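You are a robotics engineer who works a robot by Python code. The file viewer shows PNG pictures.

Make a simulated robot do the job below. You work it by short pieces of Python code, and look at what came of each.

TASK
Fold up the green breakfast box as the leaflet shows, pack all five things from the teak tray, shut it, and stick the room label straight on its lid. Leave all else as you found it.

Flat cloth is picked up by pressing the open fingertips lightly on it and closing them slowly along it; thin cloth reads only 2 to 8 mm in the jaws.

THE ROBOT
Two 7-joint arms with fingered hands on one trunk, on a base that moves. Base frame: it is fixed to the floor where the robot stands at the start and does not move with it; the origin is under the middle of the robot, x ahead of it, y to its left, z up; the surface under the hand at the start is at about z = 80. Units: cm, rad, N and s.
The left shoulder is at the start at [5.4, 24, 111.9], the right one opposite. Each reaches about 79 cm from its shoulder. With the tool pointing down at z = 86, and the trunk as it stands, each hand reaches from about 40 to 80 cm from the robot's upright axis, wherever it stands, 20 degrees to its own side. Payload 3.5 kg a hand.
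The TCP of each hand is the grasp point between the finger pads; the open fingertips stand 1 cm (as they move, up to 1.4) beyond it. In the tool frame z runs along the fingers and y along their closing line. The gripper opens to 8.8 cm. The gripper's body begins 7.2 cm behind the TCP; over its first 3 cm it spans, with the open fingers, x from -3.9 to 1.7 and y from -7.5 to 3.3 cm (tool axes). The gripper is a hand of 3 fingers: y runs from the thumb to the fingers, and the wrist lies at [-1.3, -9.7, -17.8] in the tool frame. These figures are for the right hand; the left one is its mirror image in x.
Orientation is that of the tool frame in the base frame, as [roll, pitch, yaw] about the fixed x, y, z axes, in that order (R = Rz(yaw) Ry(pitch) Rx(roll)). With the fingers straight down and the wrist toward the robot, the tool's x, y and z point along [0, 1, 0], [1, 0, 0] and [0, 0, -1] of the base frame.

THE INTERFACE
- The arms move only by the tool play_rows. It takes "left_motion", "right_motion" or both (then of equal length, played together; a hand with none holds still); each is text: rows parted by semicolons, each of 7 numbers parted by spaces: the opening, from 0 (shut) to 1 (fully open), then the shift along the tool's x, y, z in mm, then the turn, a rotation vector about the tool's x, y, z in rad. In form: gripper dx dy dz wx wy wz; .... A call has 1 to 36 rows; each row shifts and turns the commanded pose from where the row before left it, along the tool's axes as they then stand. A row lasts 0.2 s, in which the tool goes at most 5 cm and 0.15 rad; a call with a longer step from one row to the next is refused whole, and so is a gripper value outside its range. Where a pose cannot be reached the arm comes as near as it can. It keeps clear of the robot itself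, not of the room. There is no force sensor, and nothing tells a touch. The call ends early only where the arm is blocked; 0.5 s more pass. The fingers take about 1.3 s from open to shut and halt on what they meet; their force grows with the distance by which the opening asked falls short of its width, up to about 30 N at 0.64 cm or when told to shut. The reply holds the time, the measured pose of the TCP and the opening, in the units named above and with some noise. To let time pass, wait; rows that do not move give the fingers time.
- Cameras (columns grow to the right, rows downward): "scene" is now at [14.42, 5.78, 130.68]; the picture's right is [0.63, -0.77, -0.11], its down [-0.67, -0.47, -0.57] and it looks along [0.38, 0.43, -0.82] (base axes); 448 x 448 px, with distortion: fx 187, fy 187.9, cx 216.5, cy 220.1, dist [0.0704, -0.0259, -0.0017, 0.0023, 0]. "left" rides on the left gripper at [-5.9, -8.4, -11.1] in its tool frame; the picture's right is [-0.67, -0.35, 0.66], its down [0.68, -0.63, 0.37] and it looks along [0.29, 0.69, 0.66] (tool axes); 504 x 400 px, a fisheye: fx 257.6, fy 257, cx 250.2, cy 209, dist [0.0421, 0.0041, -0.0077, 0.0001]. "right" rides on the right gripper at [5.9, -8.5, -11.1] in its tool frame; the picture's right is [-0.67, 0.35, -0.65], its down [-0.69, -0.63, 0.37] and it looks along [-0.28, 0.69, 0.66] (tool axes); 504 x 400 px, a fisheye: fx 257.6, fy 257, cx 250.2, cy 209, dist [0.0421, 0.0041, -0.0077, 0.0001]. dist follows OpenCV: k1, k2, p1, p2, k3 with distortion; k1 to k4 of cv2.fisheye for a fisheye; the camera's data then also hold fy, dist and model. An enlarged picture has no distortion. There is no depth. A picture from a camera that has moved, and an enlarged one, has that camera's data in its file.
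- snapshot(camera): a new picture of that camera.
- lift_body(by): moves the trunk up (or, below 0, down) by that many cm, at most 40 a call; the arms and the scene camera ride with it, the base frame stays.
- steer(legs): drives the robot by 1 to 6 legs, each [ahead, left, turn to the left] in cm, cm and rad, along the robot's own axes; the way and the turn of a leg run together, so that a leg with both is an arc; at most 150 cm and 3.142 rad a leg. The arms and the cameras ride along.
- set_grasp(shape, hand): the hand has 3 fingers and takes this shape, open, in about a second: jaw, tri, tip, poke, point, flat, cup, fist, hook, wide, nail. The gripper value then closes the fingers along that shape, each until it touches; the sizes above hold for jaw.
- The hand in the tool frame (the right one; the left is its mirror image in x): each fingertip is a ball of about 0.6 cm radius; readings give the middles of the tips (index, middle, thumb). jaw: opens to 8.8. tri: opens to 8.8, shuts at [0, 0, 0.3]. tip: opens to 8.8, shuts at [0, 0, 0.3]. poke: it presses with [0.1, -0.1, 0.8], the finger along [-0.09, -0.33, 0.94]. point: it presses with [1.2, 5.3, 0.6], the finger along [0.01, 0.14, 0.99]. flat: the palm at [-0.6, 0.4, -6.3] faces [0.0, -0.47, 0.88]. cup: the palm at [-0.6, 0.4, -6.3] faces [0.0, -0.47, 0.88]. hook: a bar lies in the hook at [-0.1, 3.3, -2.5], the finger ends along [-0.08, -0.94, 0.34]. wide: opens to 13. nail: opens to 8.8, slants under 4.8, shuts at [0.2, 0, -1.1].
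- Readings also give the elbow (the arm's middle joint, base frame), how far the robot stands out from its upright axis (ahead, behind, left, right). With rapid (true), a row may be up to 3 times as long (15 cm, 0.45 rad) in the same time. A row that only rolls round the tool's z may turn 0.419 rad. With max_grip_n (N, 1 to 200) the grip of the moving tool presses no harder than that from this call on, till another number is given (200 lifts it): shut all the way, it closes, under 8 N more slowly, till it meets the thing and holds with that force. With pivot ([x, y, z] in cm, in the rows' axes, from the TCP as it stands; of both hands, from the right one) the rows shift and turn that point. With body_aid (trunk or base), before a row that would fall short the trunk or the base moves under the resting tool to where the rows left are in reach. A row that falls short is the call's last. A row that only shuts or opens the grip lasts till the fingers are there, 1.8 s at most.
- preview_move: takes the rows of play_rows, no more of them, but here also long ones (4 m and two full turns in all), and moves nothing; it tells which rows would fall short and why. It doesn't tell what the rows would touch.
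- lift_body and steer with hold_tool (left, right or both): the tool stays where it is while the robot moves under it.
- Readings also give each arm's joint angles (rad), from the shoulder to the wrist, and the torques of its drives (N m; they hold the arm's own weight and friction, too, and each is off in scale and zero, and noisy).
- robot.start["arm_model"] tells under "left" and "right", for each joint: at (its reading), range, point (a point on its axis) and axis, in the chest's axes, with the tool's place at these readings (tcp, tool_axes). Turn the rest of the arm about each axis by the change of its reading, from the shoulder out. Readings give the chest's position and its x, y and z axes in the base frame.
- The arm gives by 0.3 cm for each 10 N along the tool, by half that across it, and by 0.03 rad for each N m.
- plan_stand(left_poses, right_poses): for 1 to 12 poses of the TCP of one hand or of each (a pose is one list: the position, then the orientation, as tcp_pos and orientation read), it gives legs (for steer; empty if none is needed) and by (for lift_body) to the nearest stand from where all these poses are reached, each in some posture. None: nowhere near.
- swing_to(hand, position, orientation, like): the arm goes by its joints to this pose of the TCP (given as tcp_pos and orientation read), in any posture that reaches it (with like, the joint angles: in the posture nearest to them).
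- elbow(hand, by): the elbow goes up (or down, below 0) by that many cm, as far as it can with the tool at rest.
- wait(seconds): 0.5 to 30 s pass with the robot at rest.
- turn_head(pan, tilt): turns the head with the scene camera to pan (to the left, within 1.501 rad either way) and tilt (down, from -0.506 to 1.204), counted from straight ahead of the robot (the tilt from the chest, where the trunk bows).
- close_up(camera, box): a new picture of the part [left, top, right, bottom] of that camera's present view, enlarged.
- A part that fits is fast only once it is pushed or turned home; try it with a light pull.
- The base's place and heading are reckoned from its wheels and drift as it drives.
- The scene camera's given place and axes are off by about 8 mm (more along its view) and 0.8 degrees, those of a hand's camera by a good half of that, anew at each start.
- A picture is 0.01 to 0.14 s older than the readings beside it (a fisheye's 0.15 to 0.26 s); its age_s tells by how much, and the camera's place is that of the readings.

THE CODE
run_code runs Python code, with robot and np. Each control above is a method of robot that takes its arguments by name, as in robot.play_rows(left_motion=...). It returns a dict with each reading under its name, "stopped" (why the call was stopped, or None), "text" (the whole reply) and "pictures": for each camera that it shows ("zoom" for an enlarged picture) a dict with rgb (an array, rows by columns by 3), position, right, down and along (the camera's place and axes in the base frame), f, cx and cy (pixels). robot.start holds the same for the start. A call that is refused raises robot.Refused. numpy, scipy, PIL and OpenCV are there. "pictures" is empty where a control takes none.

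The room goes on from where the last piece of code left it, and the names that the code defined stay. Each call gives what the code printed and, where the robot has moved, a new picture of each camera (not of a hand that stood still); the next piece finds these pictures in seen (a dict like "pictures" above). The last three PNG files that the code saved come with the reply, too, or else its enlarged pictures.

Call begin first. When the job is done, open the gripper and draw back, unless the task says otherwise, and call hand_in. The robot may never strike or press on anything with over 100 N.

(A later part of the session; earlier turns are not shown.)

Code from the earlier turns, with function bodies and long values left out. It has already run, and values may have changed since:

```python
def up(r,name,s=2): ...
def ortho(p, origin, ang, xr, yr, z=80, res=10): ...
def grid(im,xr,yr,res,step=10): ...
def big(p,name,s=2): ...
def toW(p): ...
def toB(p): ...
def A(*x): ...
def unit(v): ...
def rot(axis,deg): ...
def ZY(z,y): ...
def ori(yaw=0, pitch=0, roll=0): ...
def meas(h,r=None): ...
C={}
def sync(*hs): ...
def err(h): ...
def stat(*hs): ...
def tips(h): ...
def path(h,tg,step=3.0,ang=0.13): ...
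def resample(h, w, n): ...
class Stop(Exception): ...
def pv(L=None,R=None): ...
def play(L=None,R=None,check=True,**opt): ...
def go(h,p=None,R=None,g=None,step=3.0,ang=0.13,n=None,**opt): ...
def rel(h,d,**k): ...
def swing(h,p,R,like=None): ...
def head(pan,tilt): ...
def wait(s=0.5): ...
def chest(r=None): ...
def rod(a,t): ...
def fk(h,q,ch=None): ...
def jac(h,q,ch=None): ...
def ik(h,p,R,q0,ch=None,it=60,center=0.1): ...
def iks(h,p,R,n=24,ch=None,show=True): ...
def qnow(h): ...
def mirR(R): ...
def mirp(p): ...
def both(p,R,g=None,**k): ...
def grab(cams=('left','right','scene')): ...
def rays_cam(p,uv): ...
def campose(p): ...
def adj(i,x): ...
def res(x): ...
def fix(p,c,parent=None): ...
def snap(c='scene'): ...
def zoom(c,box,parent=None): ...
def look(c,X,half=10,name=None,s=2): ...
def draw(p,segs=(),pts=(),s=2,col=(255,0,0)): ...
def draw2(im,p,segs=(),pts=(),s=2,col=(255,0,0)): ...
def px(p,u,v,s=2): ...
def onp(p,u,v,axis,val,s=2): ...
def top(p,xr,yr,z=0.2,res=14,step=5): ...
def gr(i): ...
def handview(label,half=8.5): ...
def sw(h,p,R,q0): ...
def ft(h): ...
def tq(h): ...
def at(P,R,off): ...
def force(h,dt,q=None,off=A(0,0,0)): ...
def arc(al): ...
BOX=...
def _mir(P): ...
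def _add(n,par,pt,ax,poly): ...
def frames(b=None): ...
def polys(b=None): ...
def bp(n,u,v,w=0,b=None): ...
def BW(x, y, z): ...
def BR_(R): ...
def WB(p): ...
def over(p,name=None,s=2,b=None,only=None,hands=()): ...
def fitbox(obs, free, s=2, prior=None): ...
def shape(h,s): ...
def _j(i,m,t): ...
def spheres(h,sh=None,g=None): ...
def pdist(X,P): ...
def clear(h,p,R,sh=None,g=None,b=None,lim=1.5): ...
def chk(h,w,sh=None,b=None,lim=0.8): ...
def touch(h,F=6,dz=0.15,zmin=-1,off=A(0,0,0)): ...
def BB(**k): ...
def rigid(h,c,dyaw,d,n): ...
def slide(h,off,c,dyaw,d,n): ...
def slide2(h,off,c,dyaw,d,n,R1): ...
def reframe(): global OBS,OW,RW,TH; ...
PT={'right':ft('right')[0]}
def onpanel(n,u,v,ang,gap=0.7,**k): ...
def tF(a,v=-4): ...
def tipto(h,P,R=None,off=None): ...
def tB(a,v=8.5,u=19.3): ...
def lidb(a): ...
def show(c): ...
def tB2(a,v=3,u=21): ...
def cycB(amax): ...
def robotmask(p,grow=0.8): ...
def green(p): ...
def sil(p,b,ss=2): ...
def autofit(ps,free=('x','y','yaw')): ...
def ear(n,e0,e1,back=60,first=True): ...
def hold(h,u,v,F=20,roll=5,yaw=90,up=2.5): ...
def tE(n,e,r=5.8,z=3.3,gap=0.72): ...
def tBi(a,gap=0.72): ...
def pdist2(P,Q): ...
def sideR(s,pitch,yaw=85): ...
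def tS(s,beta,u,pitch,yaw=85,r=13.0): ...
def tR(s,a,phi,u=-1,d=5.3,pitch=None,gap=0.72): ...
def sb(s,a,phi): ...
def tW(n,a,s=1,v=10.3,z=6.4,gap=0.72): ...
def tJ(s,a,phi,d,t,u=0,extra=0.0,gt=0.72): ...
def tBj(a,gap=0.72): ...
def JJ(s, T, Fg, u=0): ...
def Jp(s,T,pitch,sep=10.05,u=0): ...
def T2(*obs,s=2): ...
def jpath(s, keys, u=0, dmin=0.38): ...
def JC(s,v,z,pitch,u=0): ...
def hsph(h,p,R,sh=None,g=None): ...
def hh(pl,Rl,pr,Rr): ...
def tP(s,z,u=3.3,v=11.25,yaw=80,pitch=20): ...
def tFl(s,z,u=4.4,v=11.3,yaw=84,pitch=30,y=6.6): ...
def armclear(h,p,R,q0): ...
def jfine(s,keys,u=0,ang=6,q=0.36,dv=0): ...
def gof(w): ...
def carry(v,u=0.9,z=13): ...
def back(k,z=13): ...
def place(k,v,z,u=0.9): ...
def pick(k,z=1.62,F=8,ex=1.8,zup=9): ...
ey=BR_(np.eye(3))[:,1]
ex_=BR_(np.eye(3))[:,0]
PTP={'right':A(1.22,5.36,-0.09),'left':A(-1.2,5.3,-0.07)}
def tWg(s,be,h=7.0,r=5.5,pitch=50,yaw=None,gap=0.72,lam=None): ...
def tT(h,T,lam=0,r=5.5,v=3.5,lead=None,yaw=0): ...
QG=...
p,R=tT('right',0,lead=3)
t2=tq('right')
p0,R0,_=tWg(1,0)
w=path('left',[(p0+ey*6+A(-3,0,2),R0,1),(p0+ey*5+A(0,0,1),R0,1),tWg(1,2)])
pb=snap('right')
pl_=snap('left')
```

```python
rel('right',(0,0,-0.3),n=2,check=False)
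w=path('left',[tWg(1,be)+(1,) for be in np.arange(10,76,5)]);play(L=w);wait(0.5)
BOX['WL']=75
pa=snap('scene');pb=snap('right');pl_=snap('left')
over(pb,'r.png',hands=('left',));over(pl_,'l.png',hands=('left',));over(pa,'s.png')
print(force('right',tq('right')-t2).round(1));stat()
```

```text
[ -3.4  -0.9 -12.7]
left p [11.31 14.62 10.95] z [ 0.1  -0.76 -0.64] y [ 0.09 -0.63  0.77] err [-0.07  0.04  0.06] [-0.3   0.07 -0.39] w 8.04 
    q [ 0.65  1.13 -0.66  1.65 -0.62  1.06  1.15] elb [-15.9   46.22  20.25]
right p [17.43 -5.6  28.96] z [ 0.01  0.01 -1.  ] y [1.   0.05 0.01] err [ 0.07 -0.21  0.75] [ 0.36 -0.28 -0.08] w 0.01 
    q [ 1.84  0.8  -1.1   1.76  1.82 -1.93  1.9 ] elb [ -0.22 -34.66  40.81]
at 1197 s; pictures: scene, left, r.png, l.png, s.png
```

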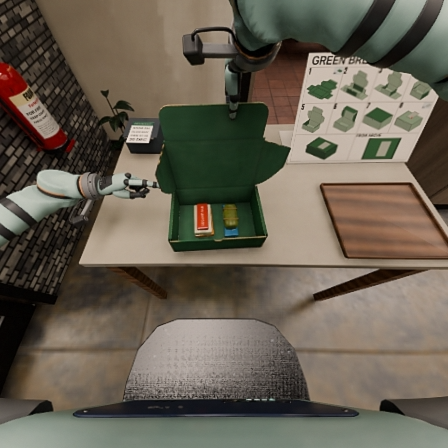

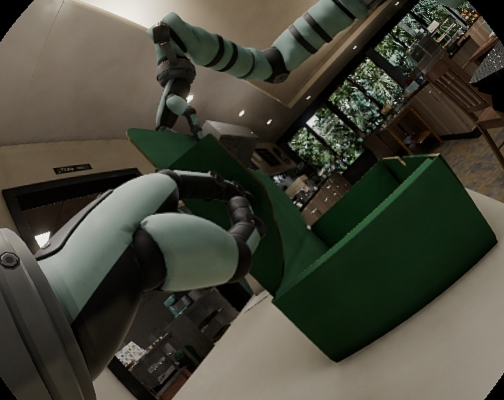

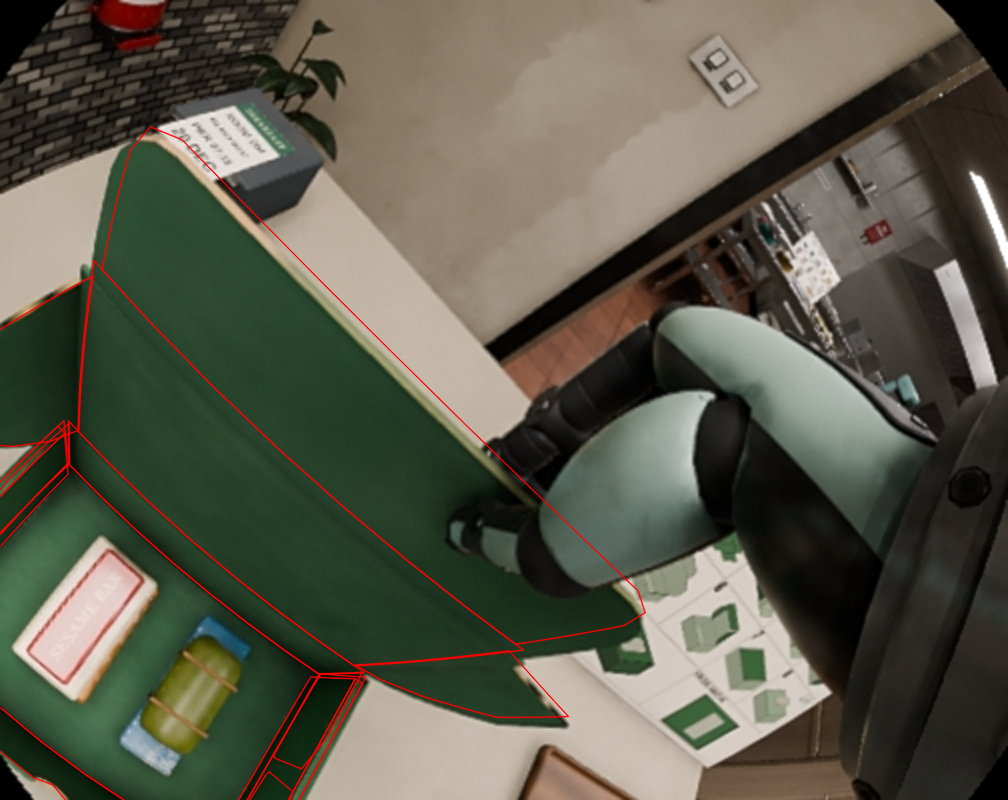

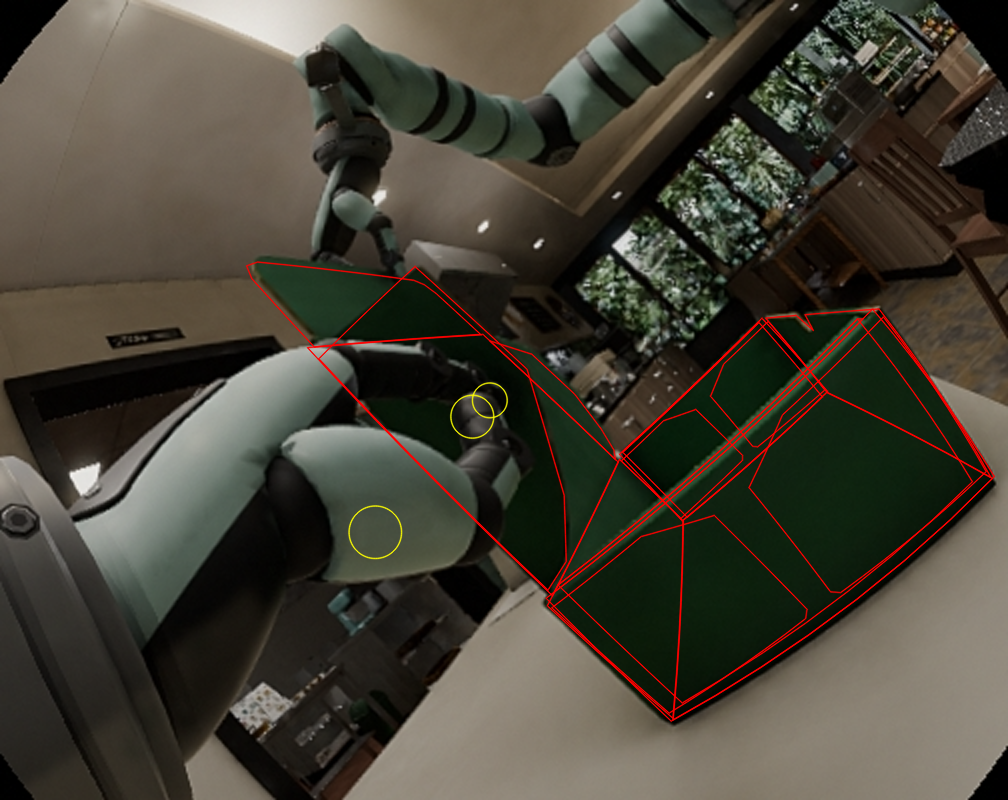

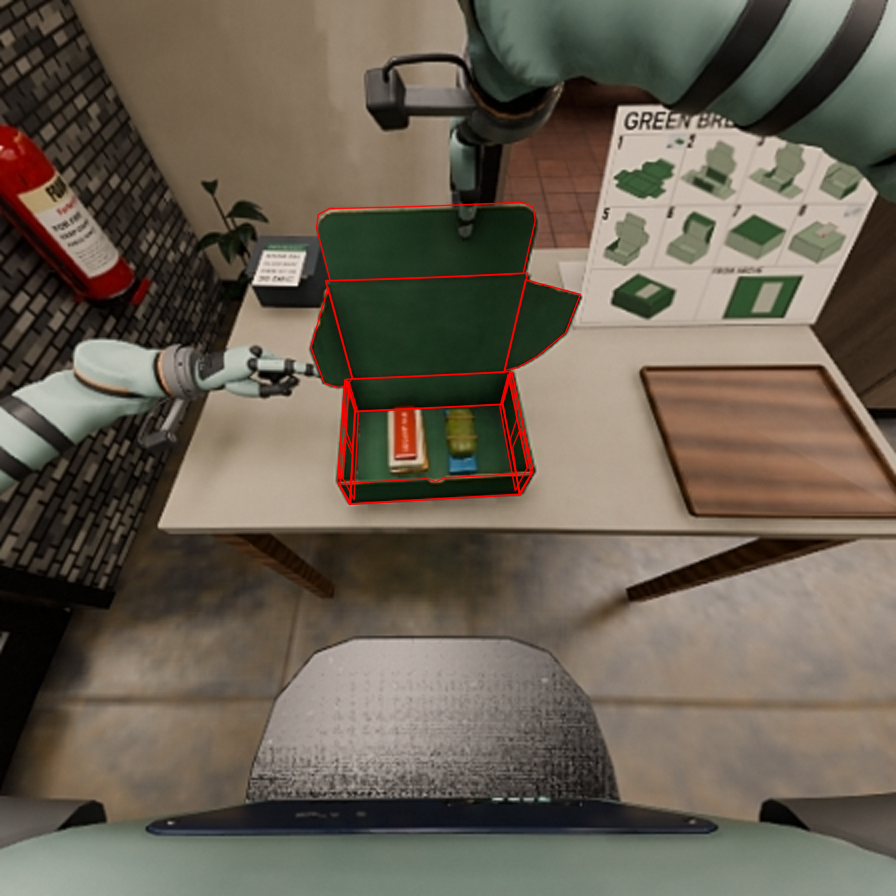

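```python
w=path('left',[tWg(1,be)+(1,) for be in list(np.arange(80,114,5))+[114]]);play(L=w);wait(1.0)
BOX['WL']=114;pa=snap('scene');pb=snap('right');over(pb,'r0.png',hands=('left',))
w=path('left',[tWg(1,be)+(1,) for be in np.arange(108,54,-6)]);play(L=w);wait(1.0)
BOX['WL']=80
pa=snap('scene');pb=snap('right');pl_=snap('left');autofit([pa,pl_],('WL',))
over(pb,'r.png',hands=('left',));zb=look('scene',BW(4,10,14),11,name='s1.png')
```

```text
fit {'WL': 79.86}
at 1204 s; pictures: scene, left, r0.png, r.png, s1.png
```

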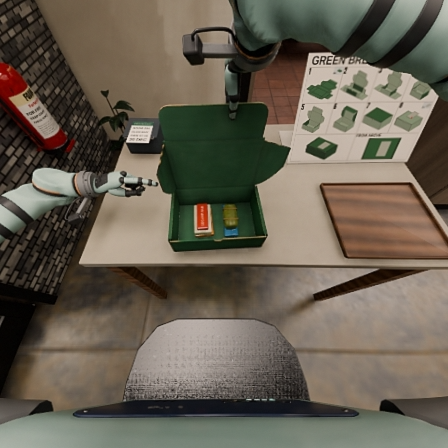

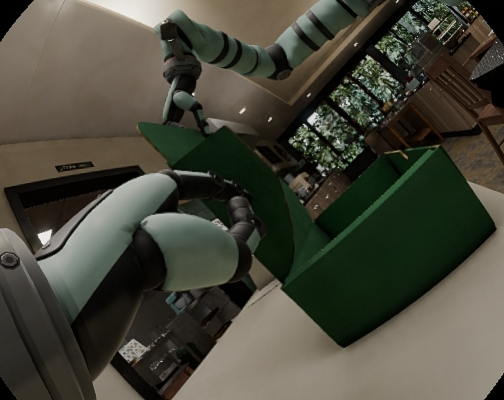

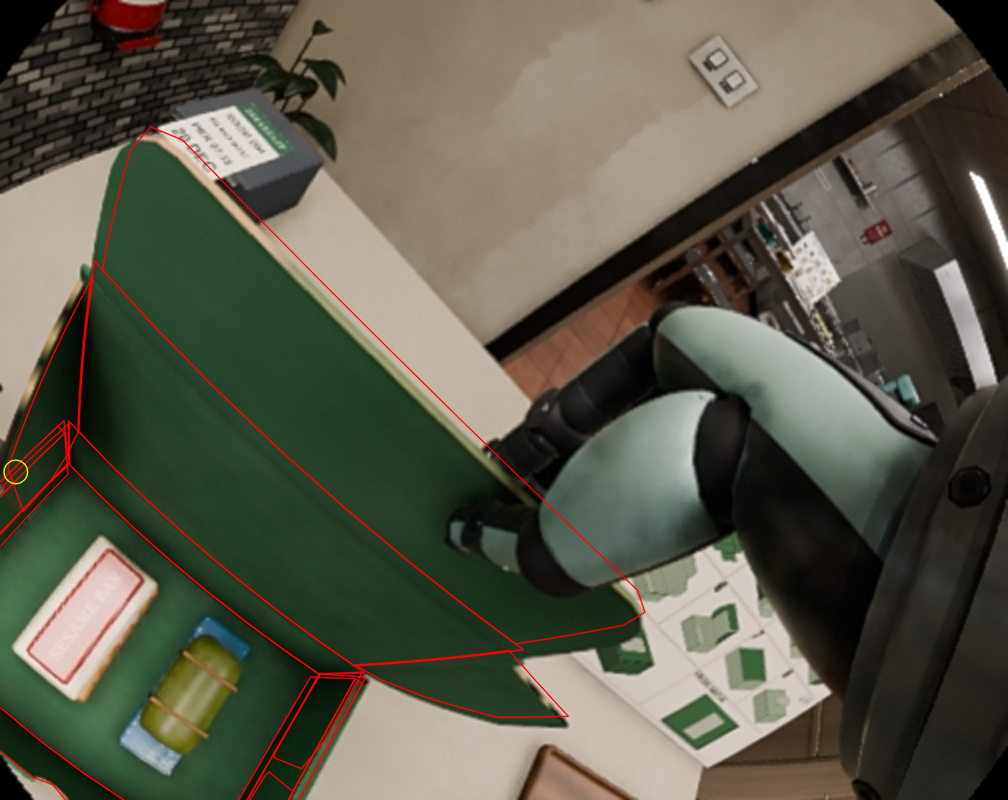

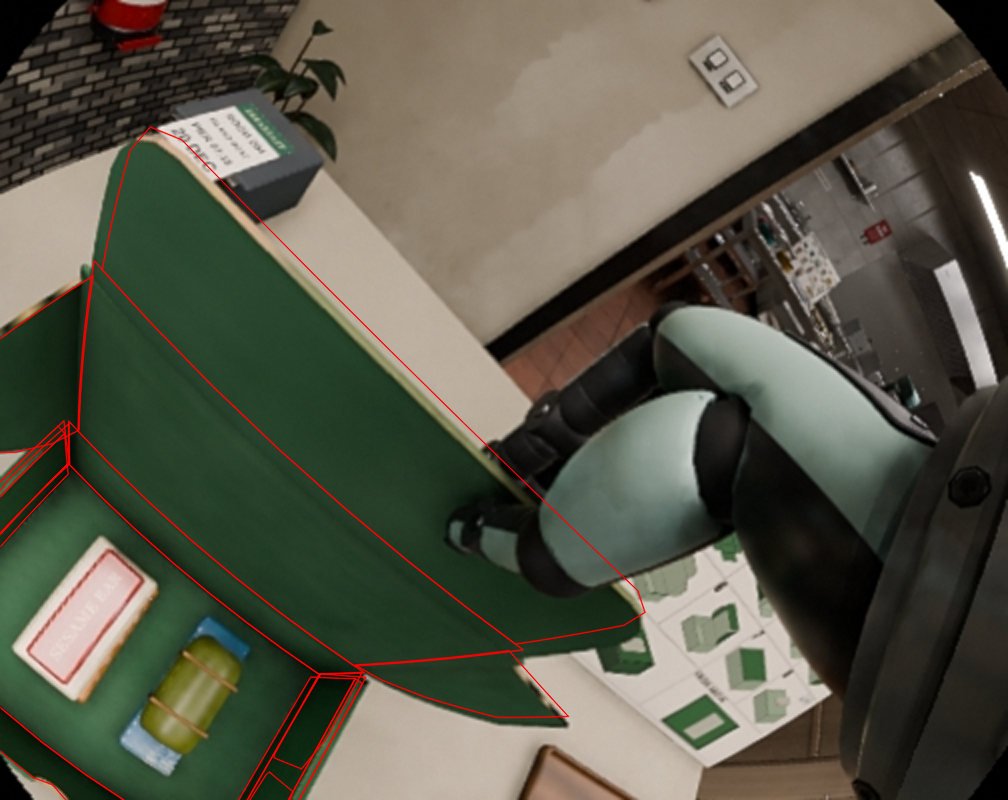

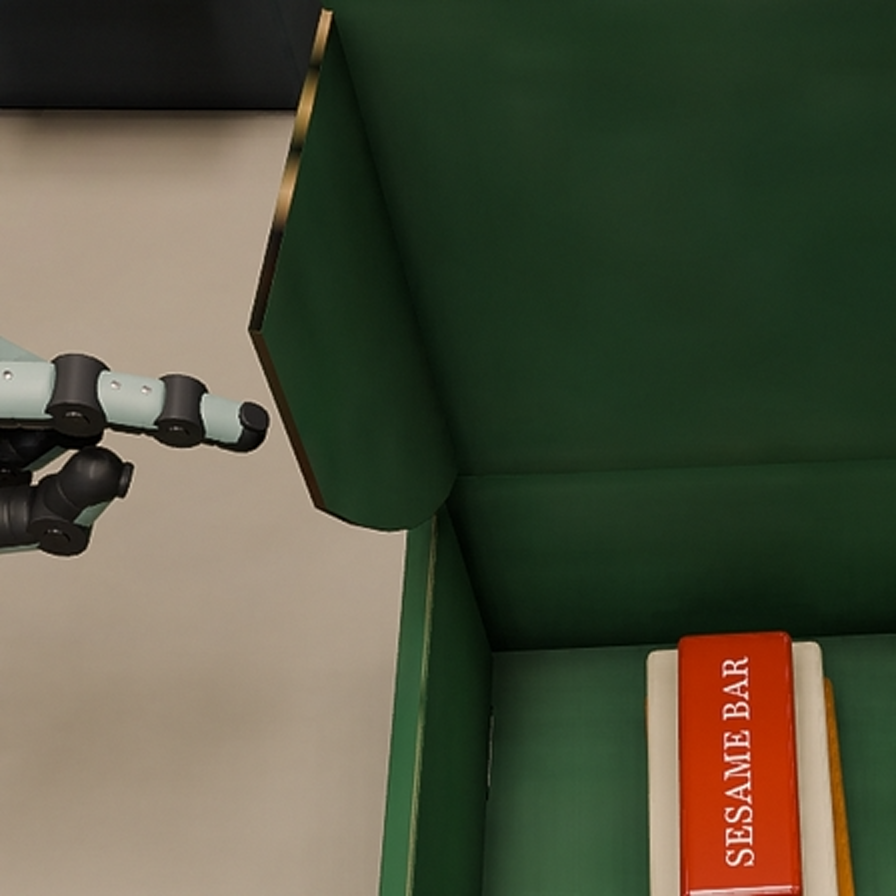

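```python
BOX['WL']=81
rel('right',(0,0,0.8),n=3,check=False);go('right',g=0.45,n=2,check=False,max_grip_n=200);wait(0.5)
rel('right',(0,0,5),n=3)
w=path('right',[(A(6,-22,30),ori(40,20),0.45),(A(8,-32,20),sideR(-1,45,80),0.45)]);chk('right',w,lim=1);play(R=w)
shape('right','point')
go('left',C['left'][0]+A(-4,6,6));go('left',A(2,24,32),ori(-45,20));shape('left','jaw')
stat()
sw('left',A(4,20,34),ori(-20,10),A(1.6,0.9,-1.0,1.9,1.7,-1.8,1.6));stat('left')
```

```text
clear right {}
left p [ 2.04 23.8  31.92] z [ 0.24 -0.24 -0.94] y [ 0.67 -0.66  0.34] err [ 0.04 -0.2  -0.08] [-0.1   0.22 -0.03] w 7.87 
    q [ 0.68  2.57 -0.55  2.32  0.21  0.59  1.6 ] elb [-34.82  40.01  55.13]
right p [  8.19 -32.26  20.04] z [ 0.09  0.7  -0.71] y [0.08 0.7  0.71] err [ 0.19 -0.26  0.04] [ 0.03 -0.29 -0.14] w 0.0 
    q [ 0.43  0.92  0.23  1.61  2.85 -1.83 -0.54] elb [-19.97 -49.67  15.09]
sw left [ 1.28  1.76 -0.44  2.37  2.04 -1.42  1.22] e 0.00 m 0.14 elb [-21.61  49.15  41.74]
left p [ 3.99 19.97 34.13] z [ 0.17 -0.06 -0.98] y [ 0.93 -0.34  0.18] err [-0.01 -0.03  0.13] [ 0.1  -0.22  0.12] w 8.05 
    q [ 1.31  1.76 -0.45  2.38  2.05 -1.44  1.24] elb [-21.56  49.5   41.69]
at 1222 s; pictures: scene, right, left
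```

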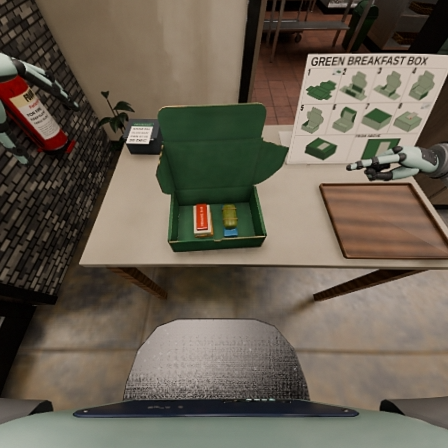

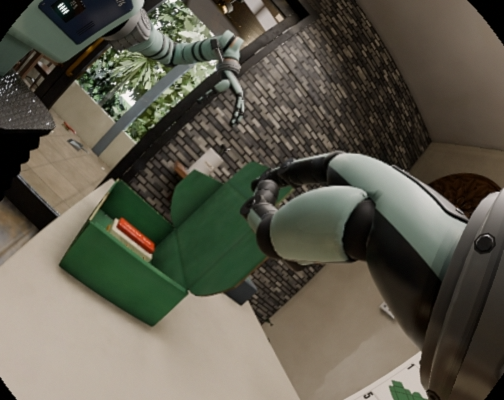

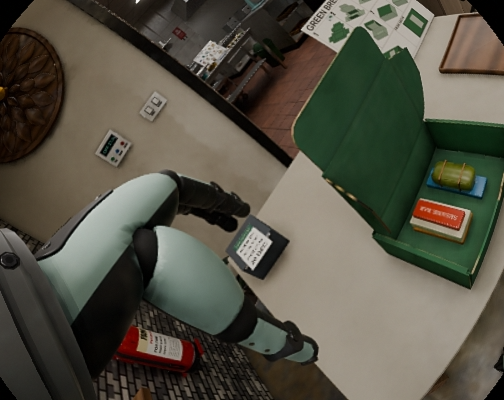

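```python
pa=snap('scene');pb=snap('right');pl_=snap('left');autofit([pa,pl_,pb],('x','y','yaw'));autofit([pa,pl_,pb],('WL','LID','WR'))
ey=BR_(np.eye(3))[:,1];ex_=BR_(np.eye(3))[:,0]
PT['right']=ft('right')[0];PTP['right']=PT['right'];print(PT)
p,R=tT('left',0,lam=BOX['LID'],lead=3)
w=path('left',[(p+A(-1,3,6),R,0.45),(p+A(0,0,4),R,0.45),(p,R,0.45)]);chk('left',w,lim=0.5);play(L=w)
go('left',g=0.0,n=1,check=False,max_grip_n=24);wait(0.5);t0=tq('left')
rel('left',(0,0,-0.8),n=3,check=False);wait(0.5);print(force('left',tq('left')-t0).round(1));stat('left')
p0,R0,_=tWg(-1,-14)
w=path('right',[(p0-ey*6+A(-3,0,2),R0,1),(p0-ey*5+A(0,0,1),R0,1),(p0,R0,1)]);chk('right',w,lim=0.5);play(R=w)
print(WB(tips('right')[0]).round(2))
pb=snap('right');over(pb,'r.png',hands=('right',))
pl_=snap('left');over(pl_,'l.png',hands=('right',))
```

```text
fit {'x': 7.93, 'y': -2.67, 'yaw': 3.93}
fit {'WL': 78.96, 'LID': 2.4, 'WR': 0.49}
{'right': array([1.09, 5.36, 0.  ]), 'left': array([-1.21,  5.31,  0.07])}
clear left {}
[ -2.8   4.1 -16.2]
left p [16.21  1.37 28.85] z [ 0.05  0.   -1.  ] y [1.   0.06 0.05] err [ 0.08 -0.03  0.56] [-0.09 -0.31 -0.2 ] w 0.0 
    q [ 1.84  0.8  -1.14  1.83  1.82 -2.03  2.13] elb [-0.11 29.96 41.52]
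clear right {}
[ 10.35 -16.41  14.84]
at 1237 s; pictures: scene, right, left, r.png, l.png
```

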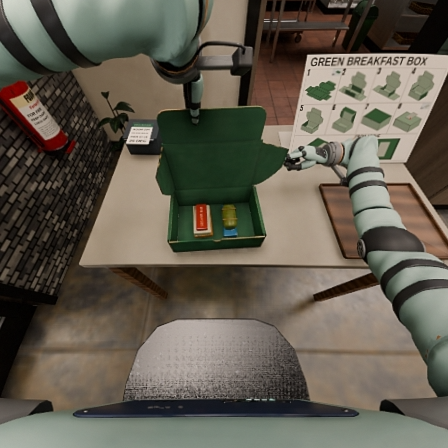

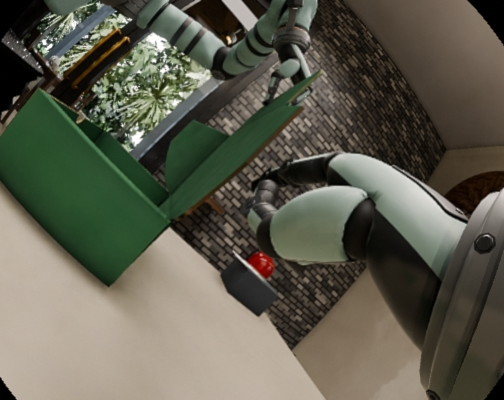

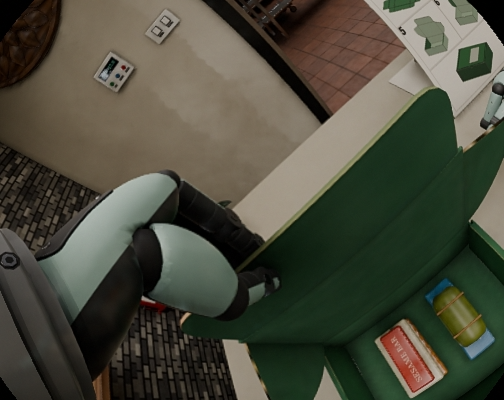

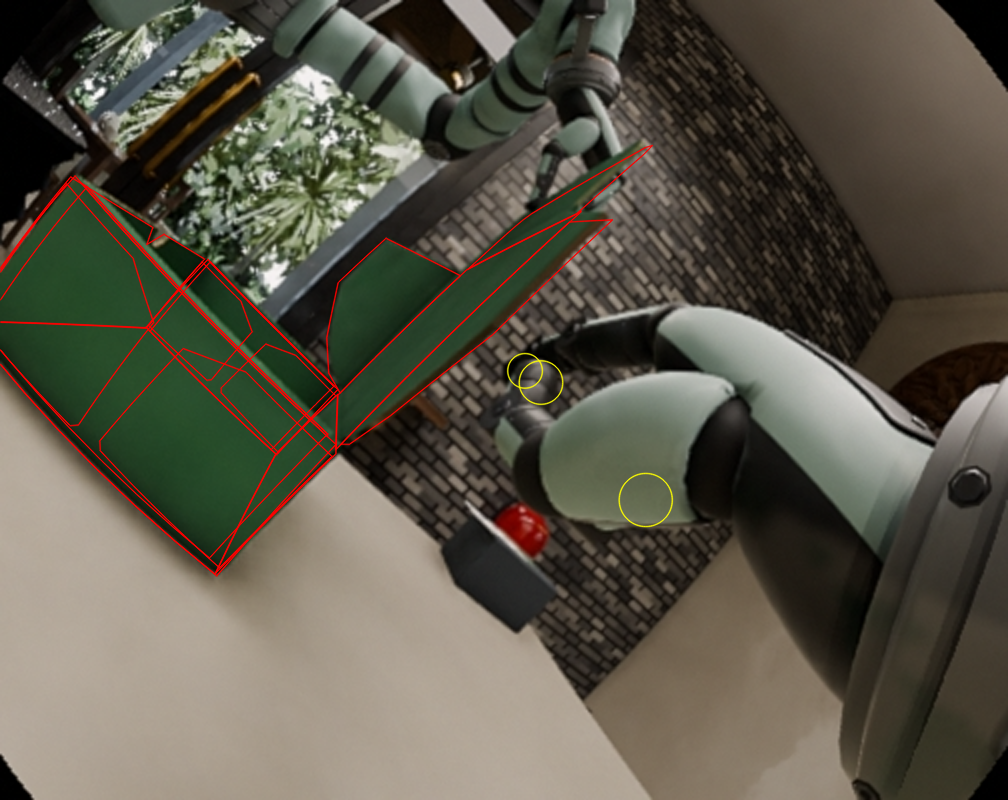

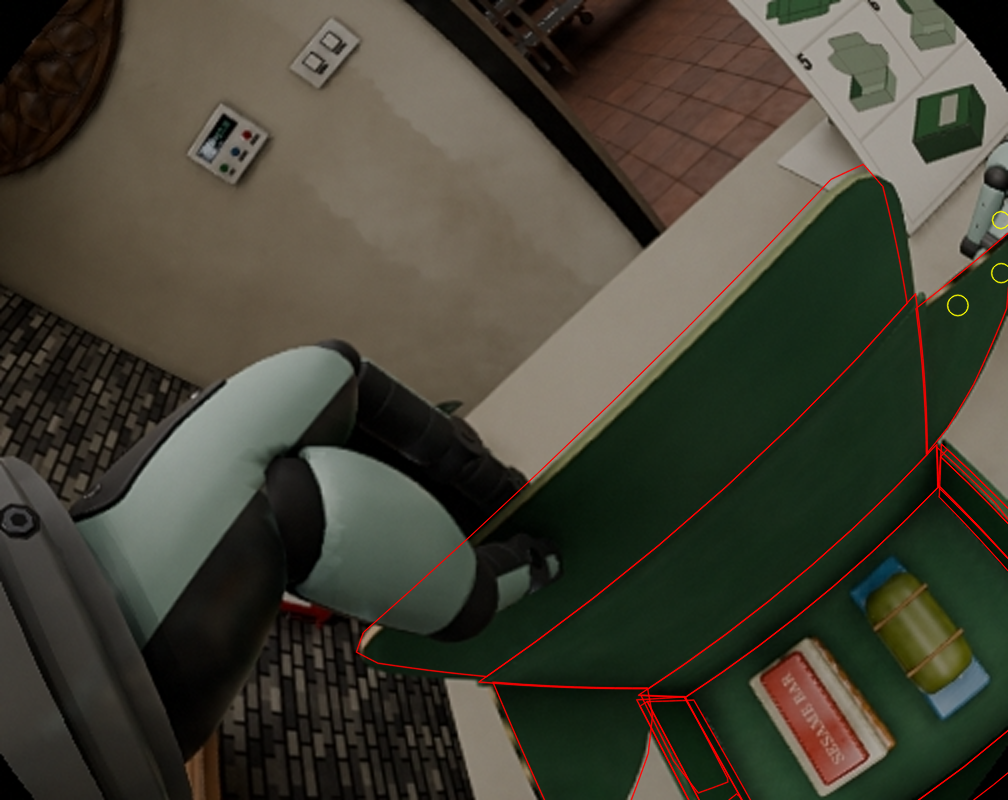

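```python
w=path('right',[tWg(-1,be)+(1,) for be in np.arange(-5,116,5)]);play(R=w);wait(1.0)
BOX['WR']=115;pl_=snap('left');over(pl_,'l0.png',hands=('right',))
w=path('right',[tWg(-1,be)+(1,) for be in np.arange(108,54,-6)]);play(R=w);wait(1.0)
BOX['WR']=80
pa=snap('scene');pb=snap('right');pl_=snap('left');autofit([pa,pl_],('WR',))
over(pl_,'l.png',hands=('right',));zb=look('scene',BW(4,0,14),17,name='s1.png')
```

```text
fit {'WR': 86.0}
at 1247 s; pictures: scene, right, l0.png, l.png, s1.png
```

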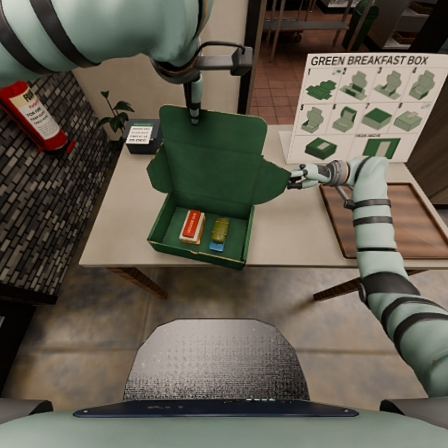

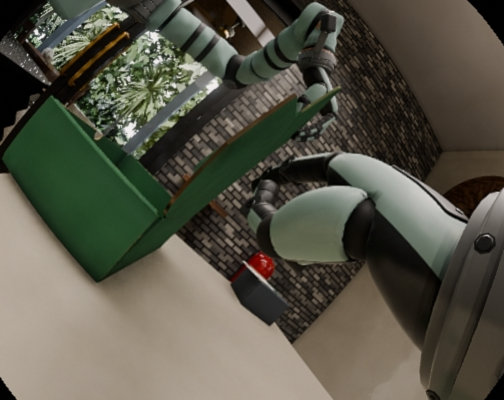

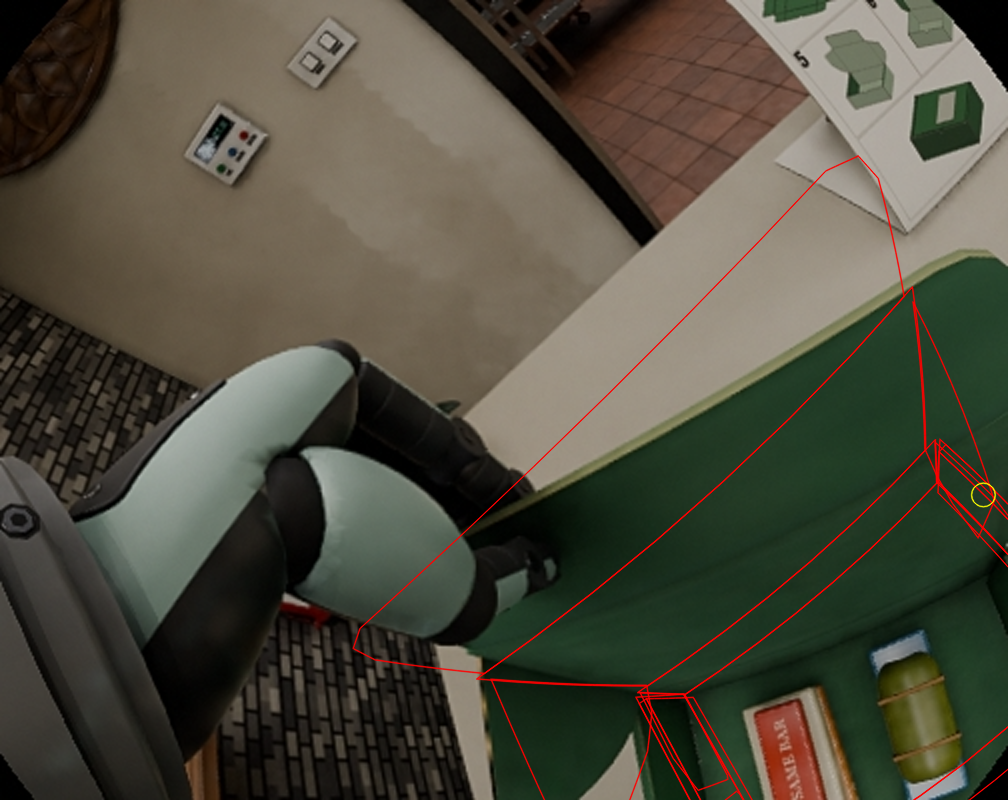

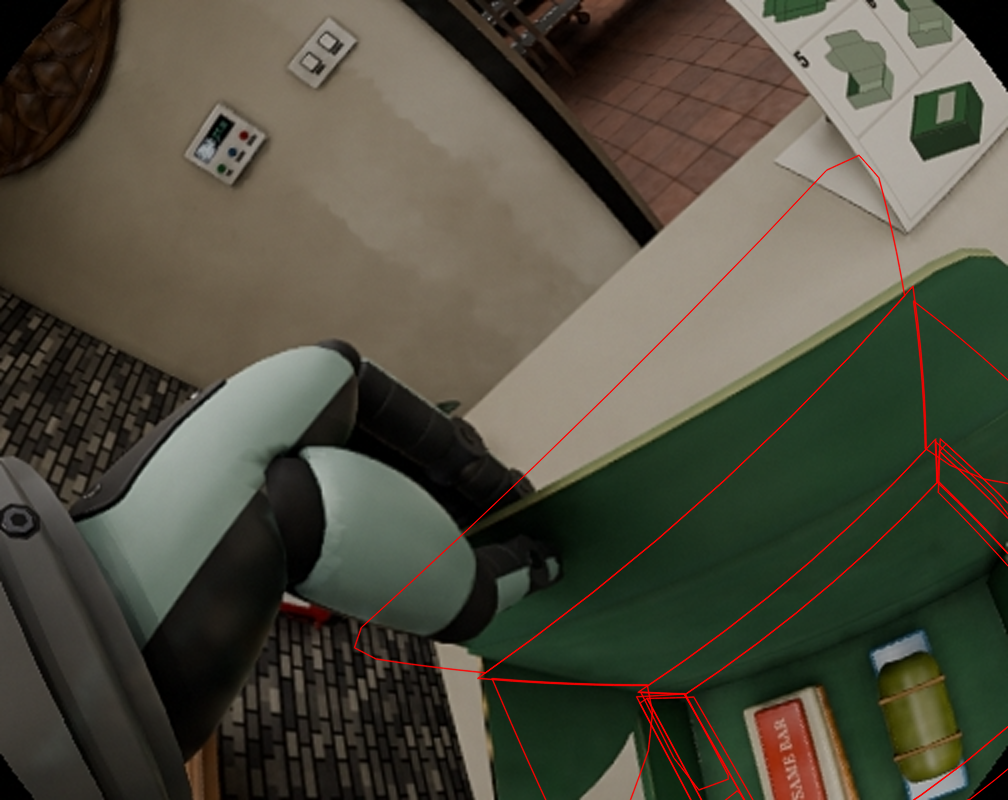

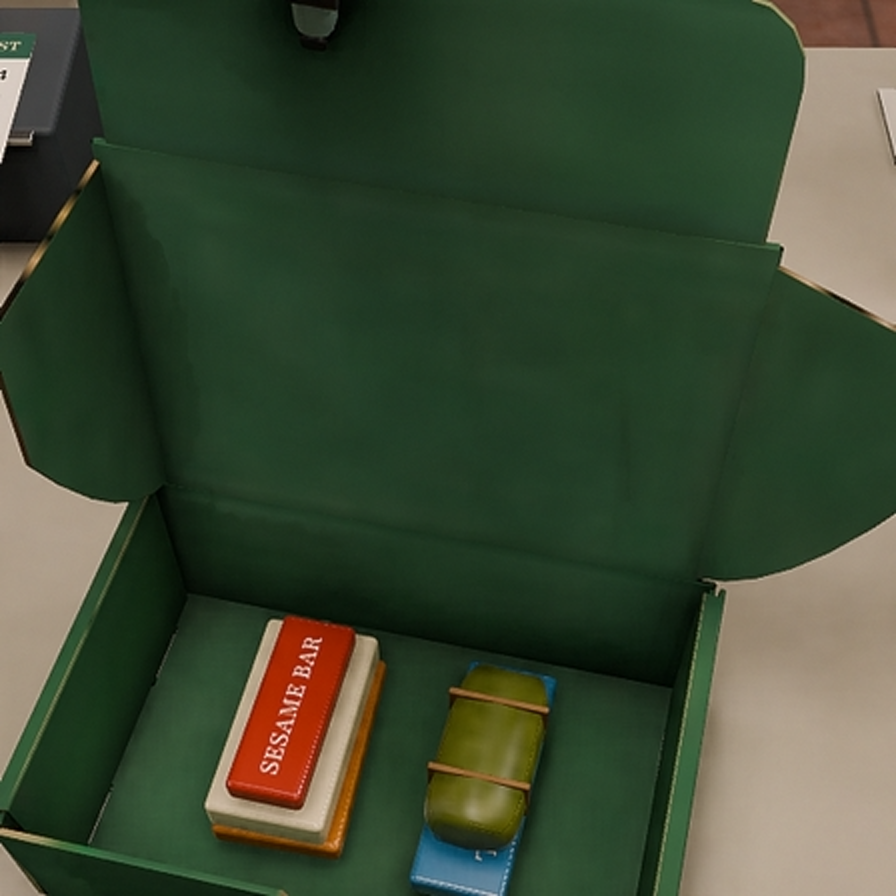

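```python
print(force('left',tq('left')-t0).round(1));stat()
go('right',C['right'][0]+A(3,-5,1))
BOX.update(x=6.2,y=-5.0+5,yaw=-15,WR=0)
pa=snap('scene');pb=snap('right');pl_=snap('left')
BOX.update(x=7.0,y=1.0)
autofit([pa,pb],('x','y','yaw'));autofit([pa,pl_,pb],('x','y','yaw'));autofit([pa,pl_,pb],('WL','LID','WR'))
over(pa,'s.png');over(pb,'r.png');over(pl_,'l.png')
```

```text
[ -1.3   2.8 -11.7]
left p [16.21  1.39 28.71] z [ 0.04  0.   -1.  ] y [1.   0.06 0.04] err [ 0.08 -0.01  0.42] [ 0.   -0.01 -0.38] w 0.0 
    q [ 1.85  0.8  -1.13  1.83  1.84 -2.04  2.13] elb [-0.37 29.99 41.14]
right p [ 13.95 -20.26  10.72] z [ 0.02  0.77 -0.64] y [0.01 0.64 0.77] err [0.05 0.05 0.1 ] [ 0.45 -0.24  0.12] w 0.0 
    q [ 0.63  0.44  0.16  1.37  2.56 -1.99 -0.61] elb [-13.38 -37.74   9.03]
fit {'x': 5.1, 'y': -0.2, 'yaw': -12.48}
fit {'x': 5.12, 'y': -0.22, 'yaw': -12.58}
fit {'WL': 79.63, 'LID': -0.7, 'WR': 3.08}
at 1248 s; pictures: scene, right, s.png, r.png, l.png
```

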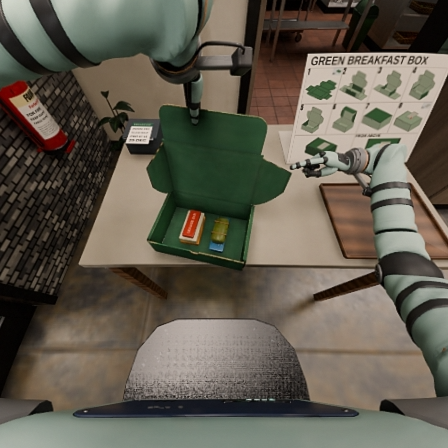

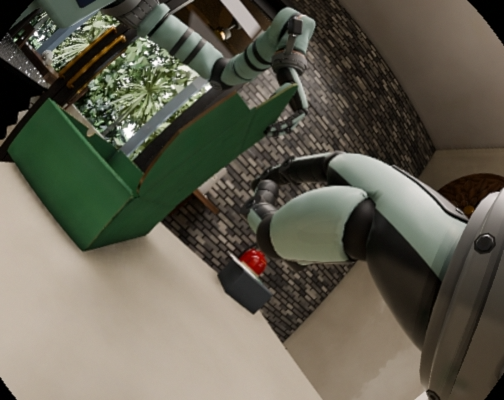

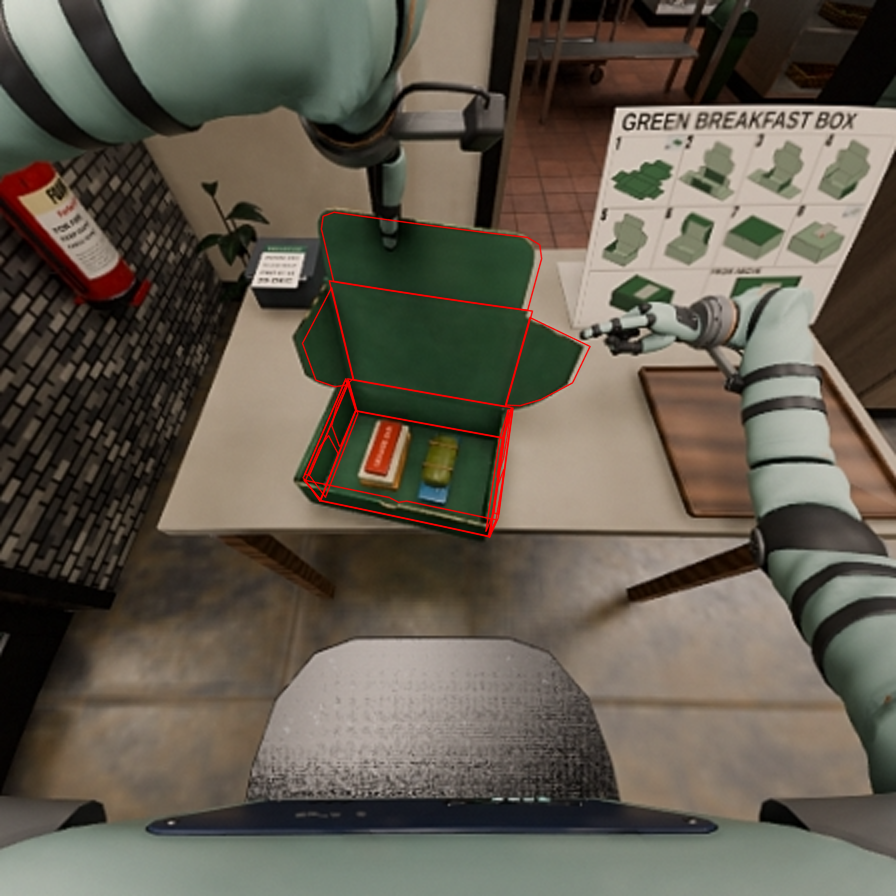

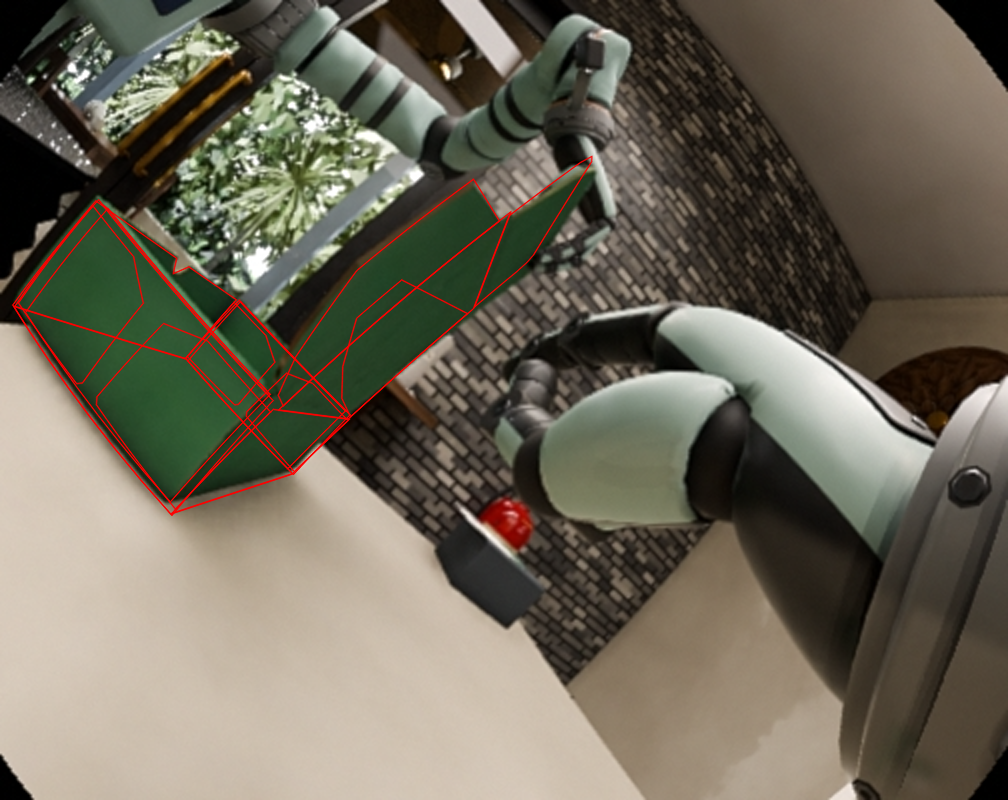

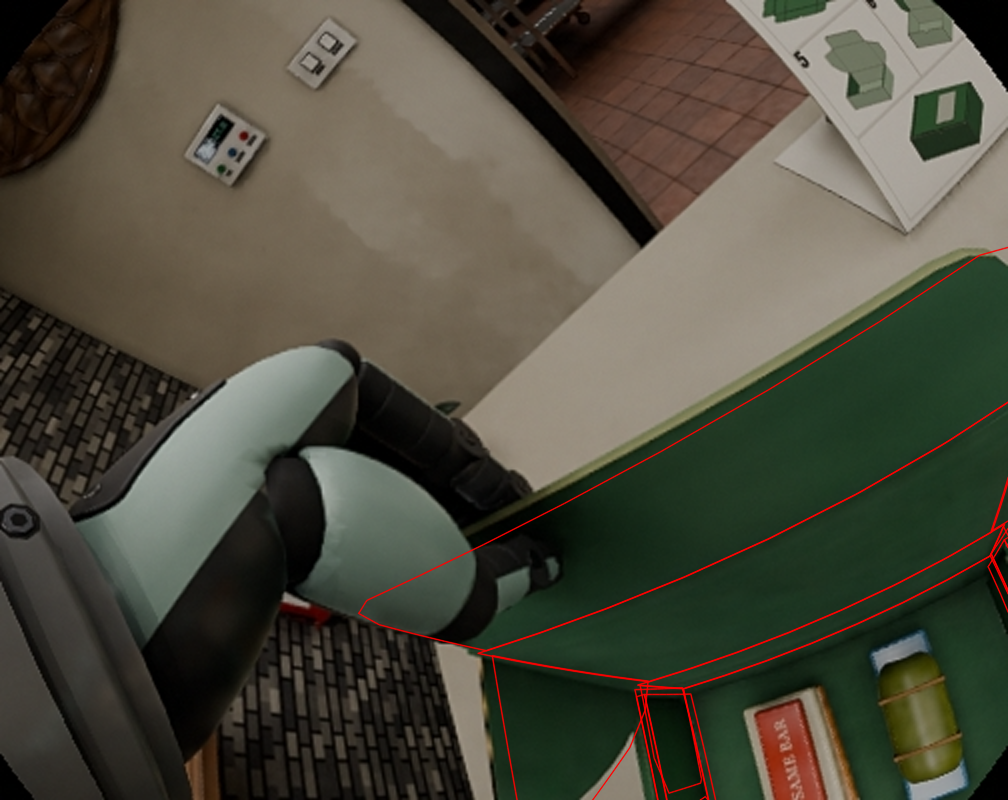

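```python
print(BOX)
stat()
import inspect
ps=snap('scene'); over(ps,'s.png')
pr=snap('right'); over(pr,'r.png')
pl=snap('left'); over(pl,'l.png')
```

```text
{'x': 5.12, 'y': -0.22, 'z': 0.1, 'yaw': -12.58, 'pitch': 0, 'roll': 0, 'F': 87.7, 'B': 87.14, 'FL': 90, 'FR': 88, 'BL': 89.24, 'BR': 90, 'L': 90, 'R': 90, 'L1': 90, 'R1': 90, 'L2': 90, 'R2': 90, 'LID': -0.7, 'T': 0, 'WL': 79.63, 'WR': 3.08}
left p [16.22  1.39 28.71] z [ 0.04  0.   -1.  ] y [1.   0.06 0.04] err [ 0.09 -0.01  0.42] [ 0.   -0.01 -0.38] w 0.0 
    q [ 1.85  0.8  -1.13  1.83  1.84 -2.04  2.13] elb [-0.48 30.1  41.18]
right p [ 16.95 -25.4   11.77] z [ 0.01  0.77 -0.64] y [0.01 0.64 0.77] err [ 0.05 -0.09  0.15] [ 0.45 -0.24  0.18] w 0.0 
    q [ 0.75  0.56  0.15  1.11  2.71 -2.12 -0.64] elb [-10.46 -39.69  12.64]
at 1248 s; pictures: s.png, r.png, l.png
```

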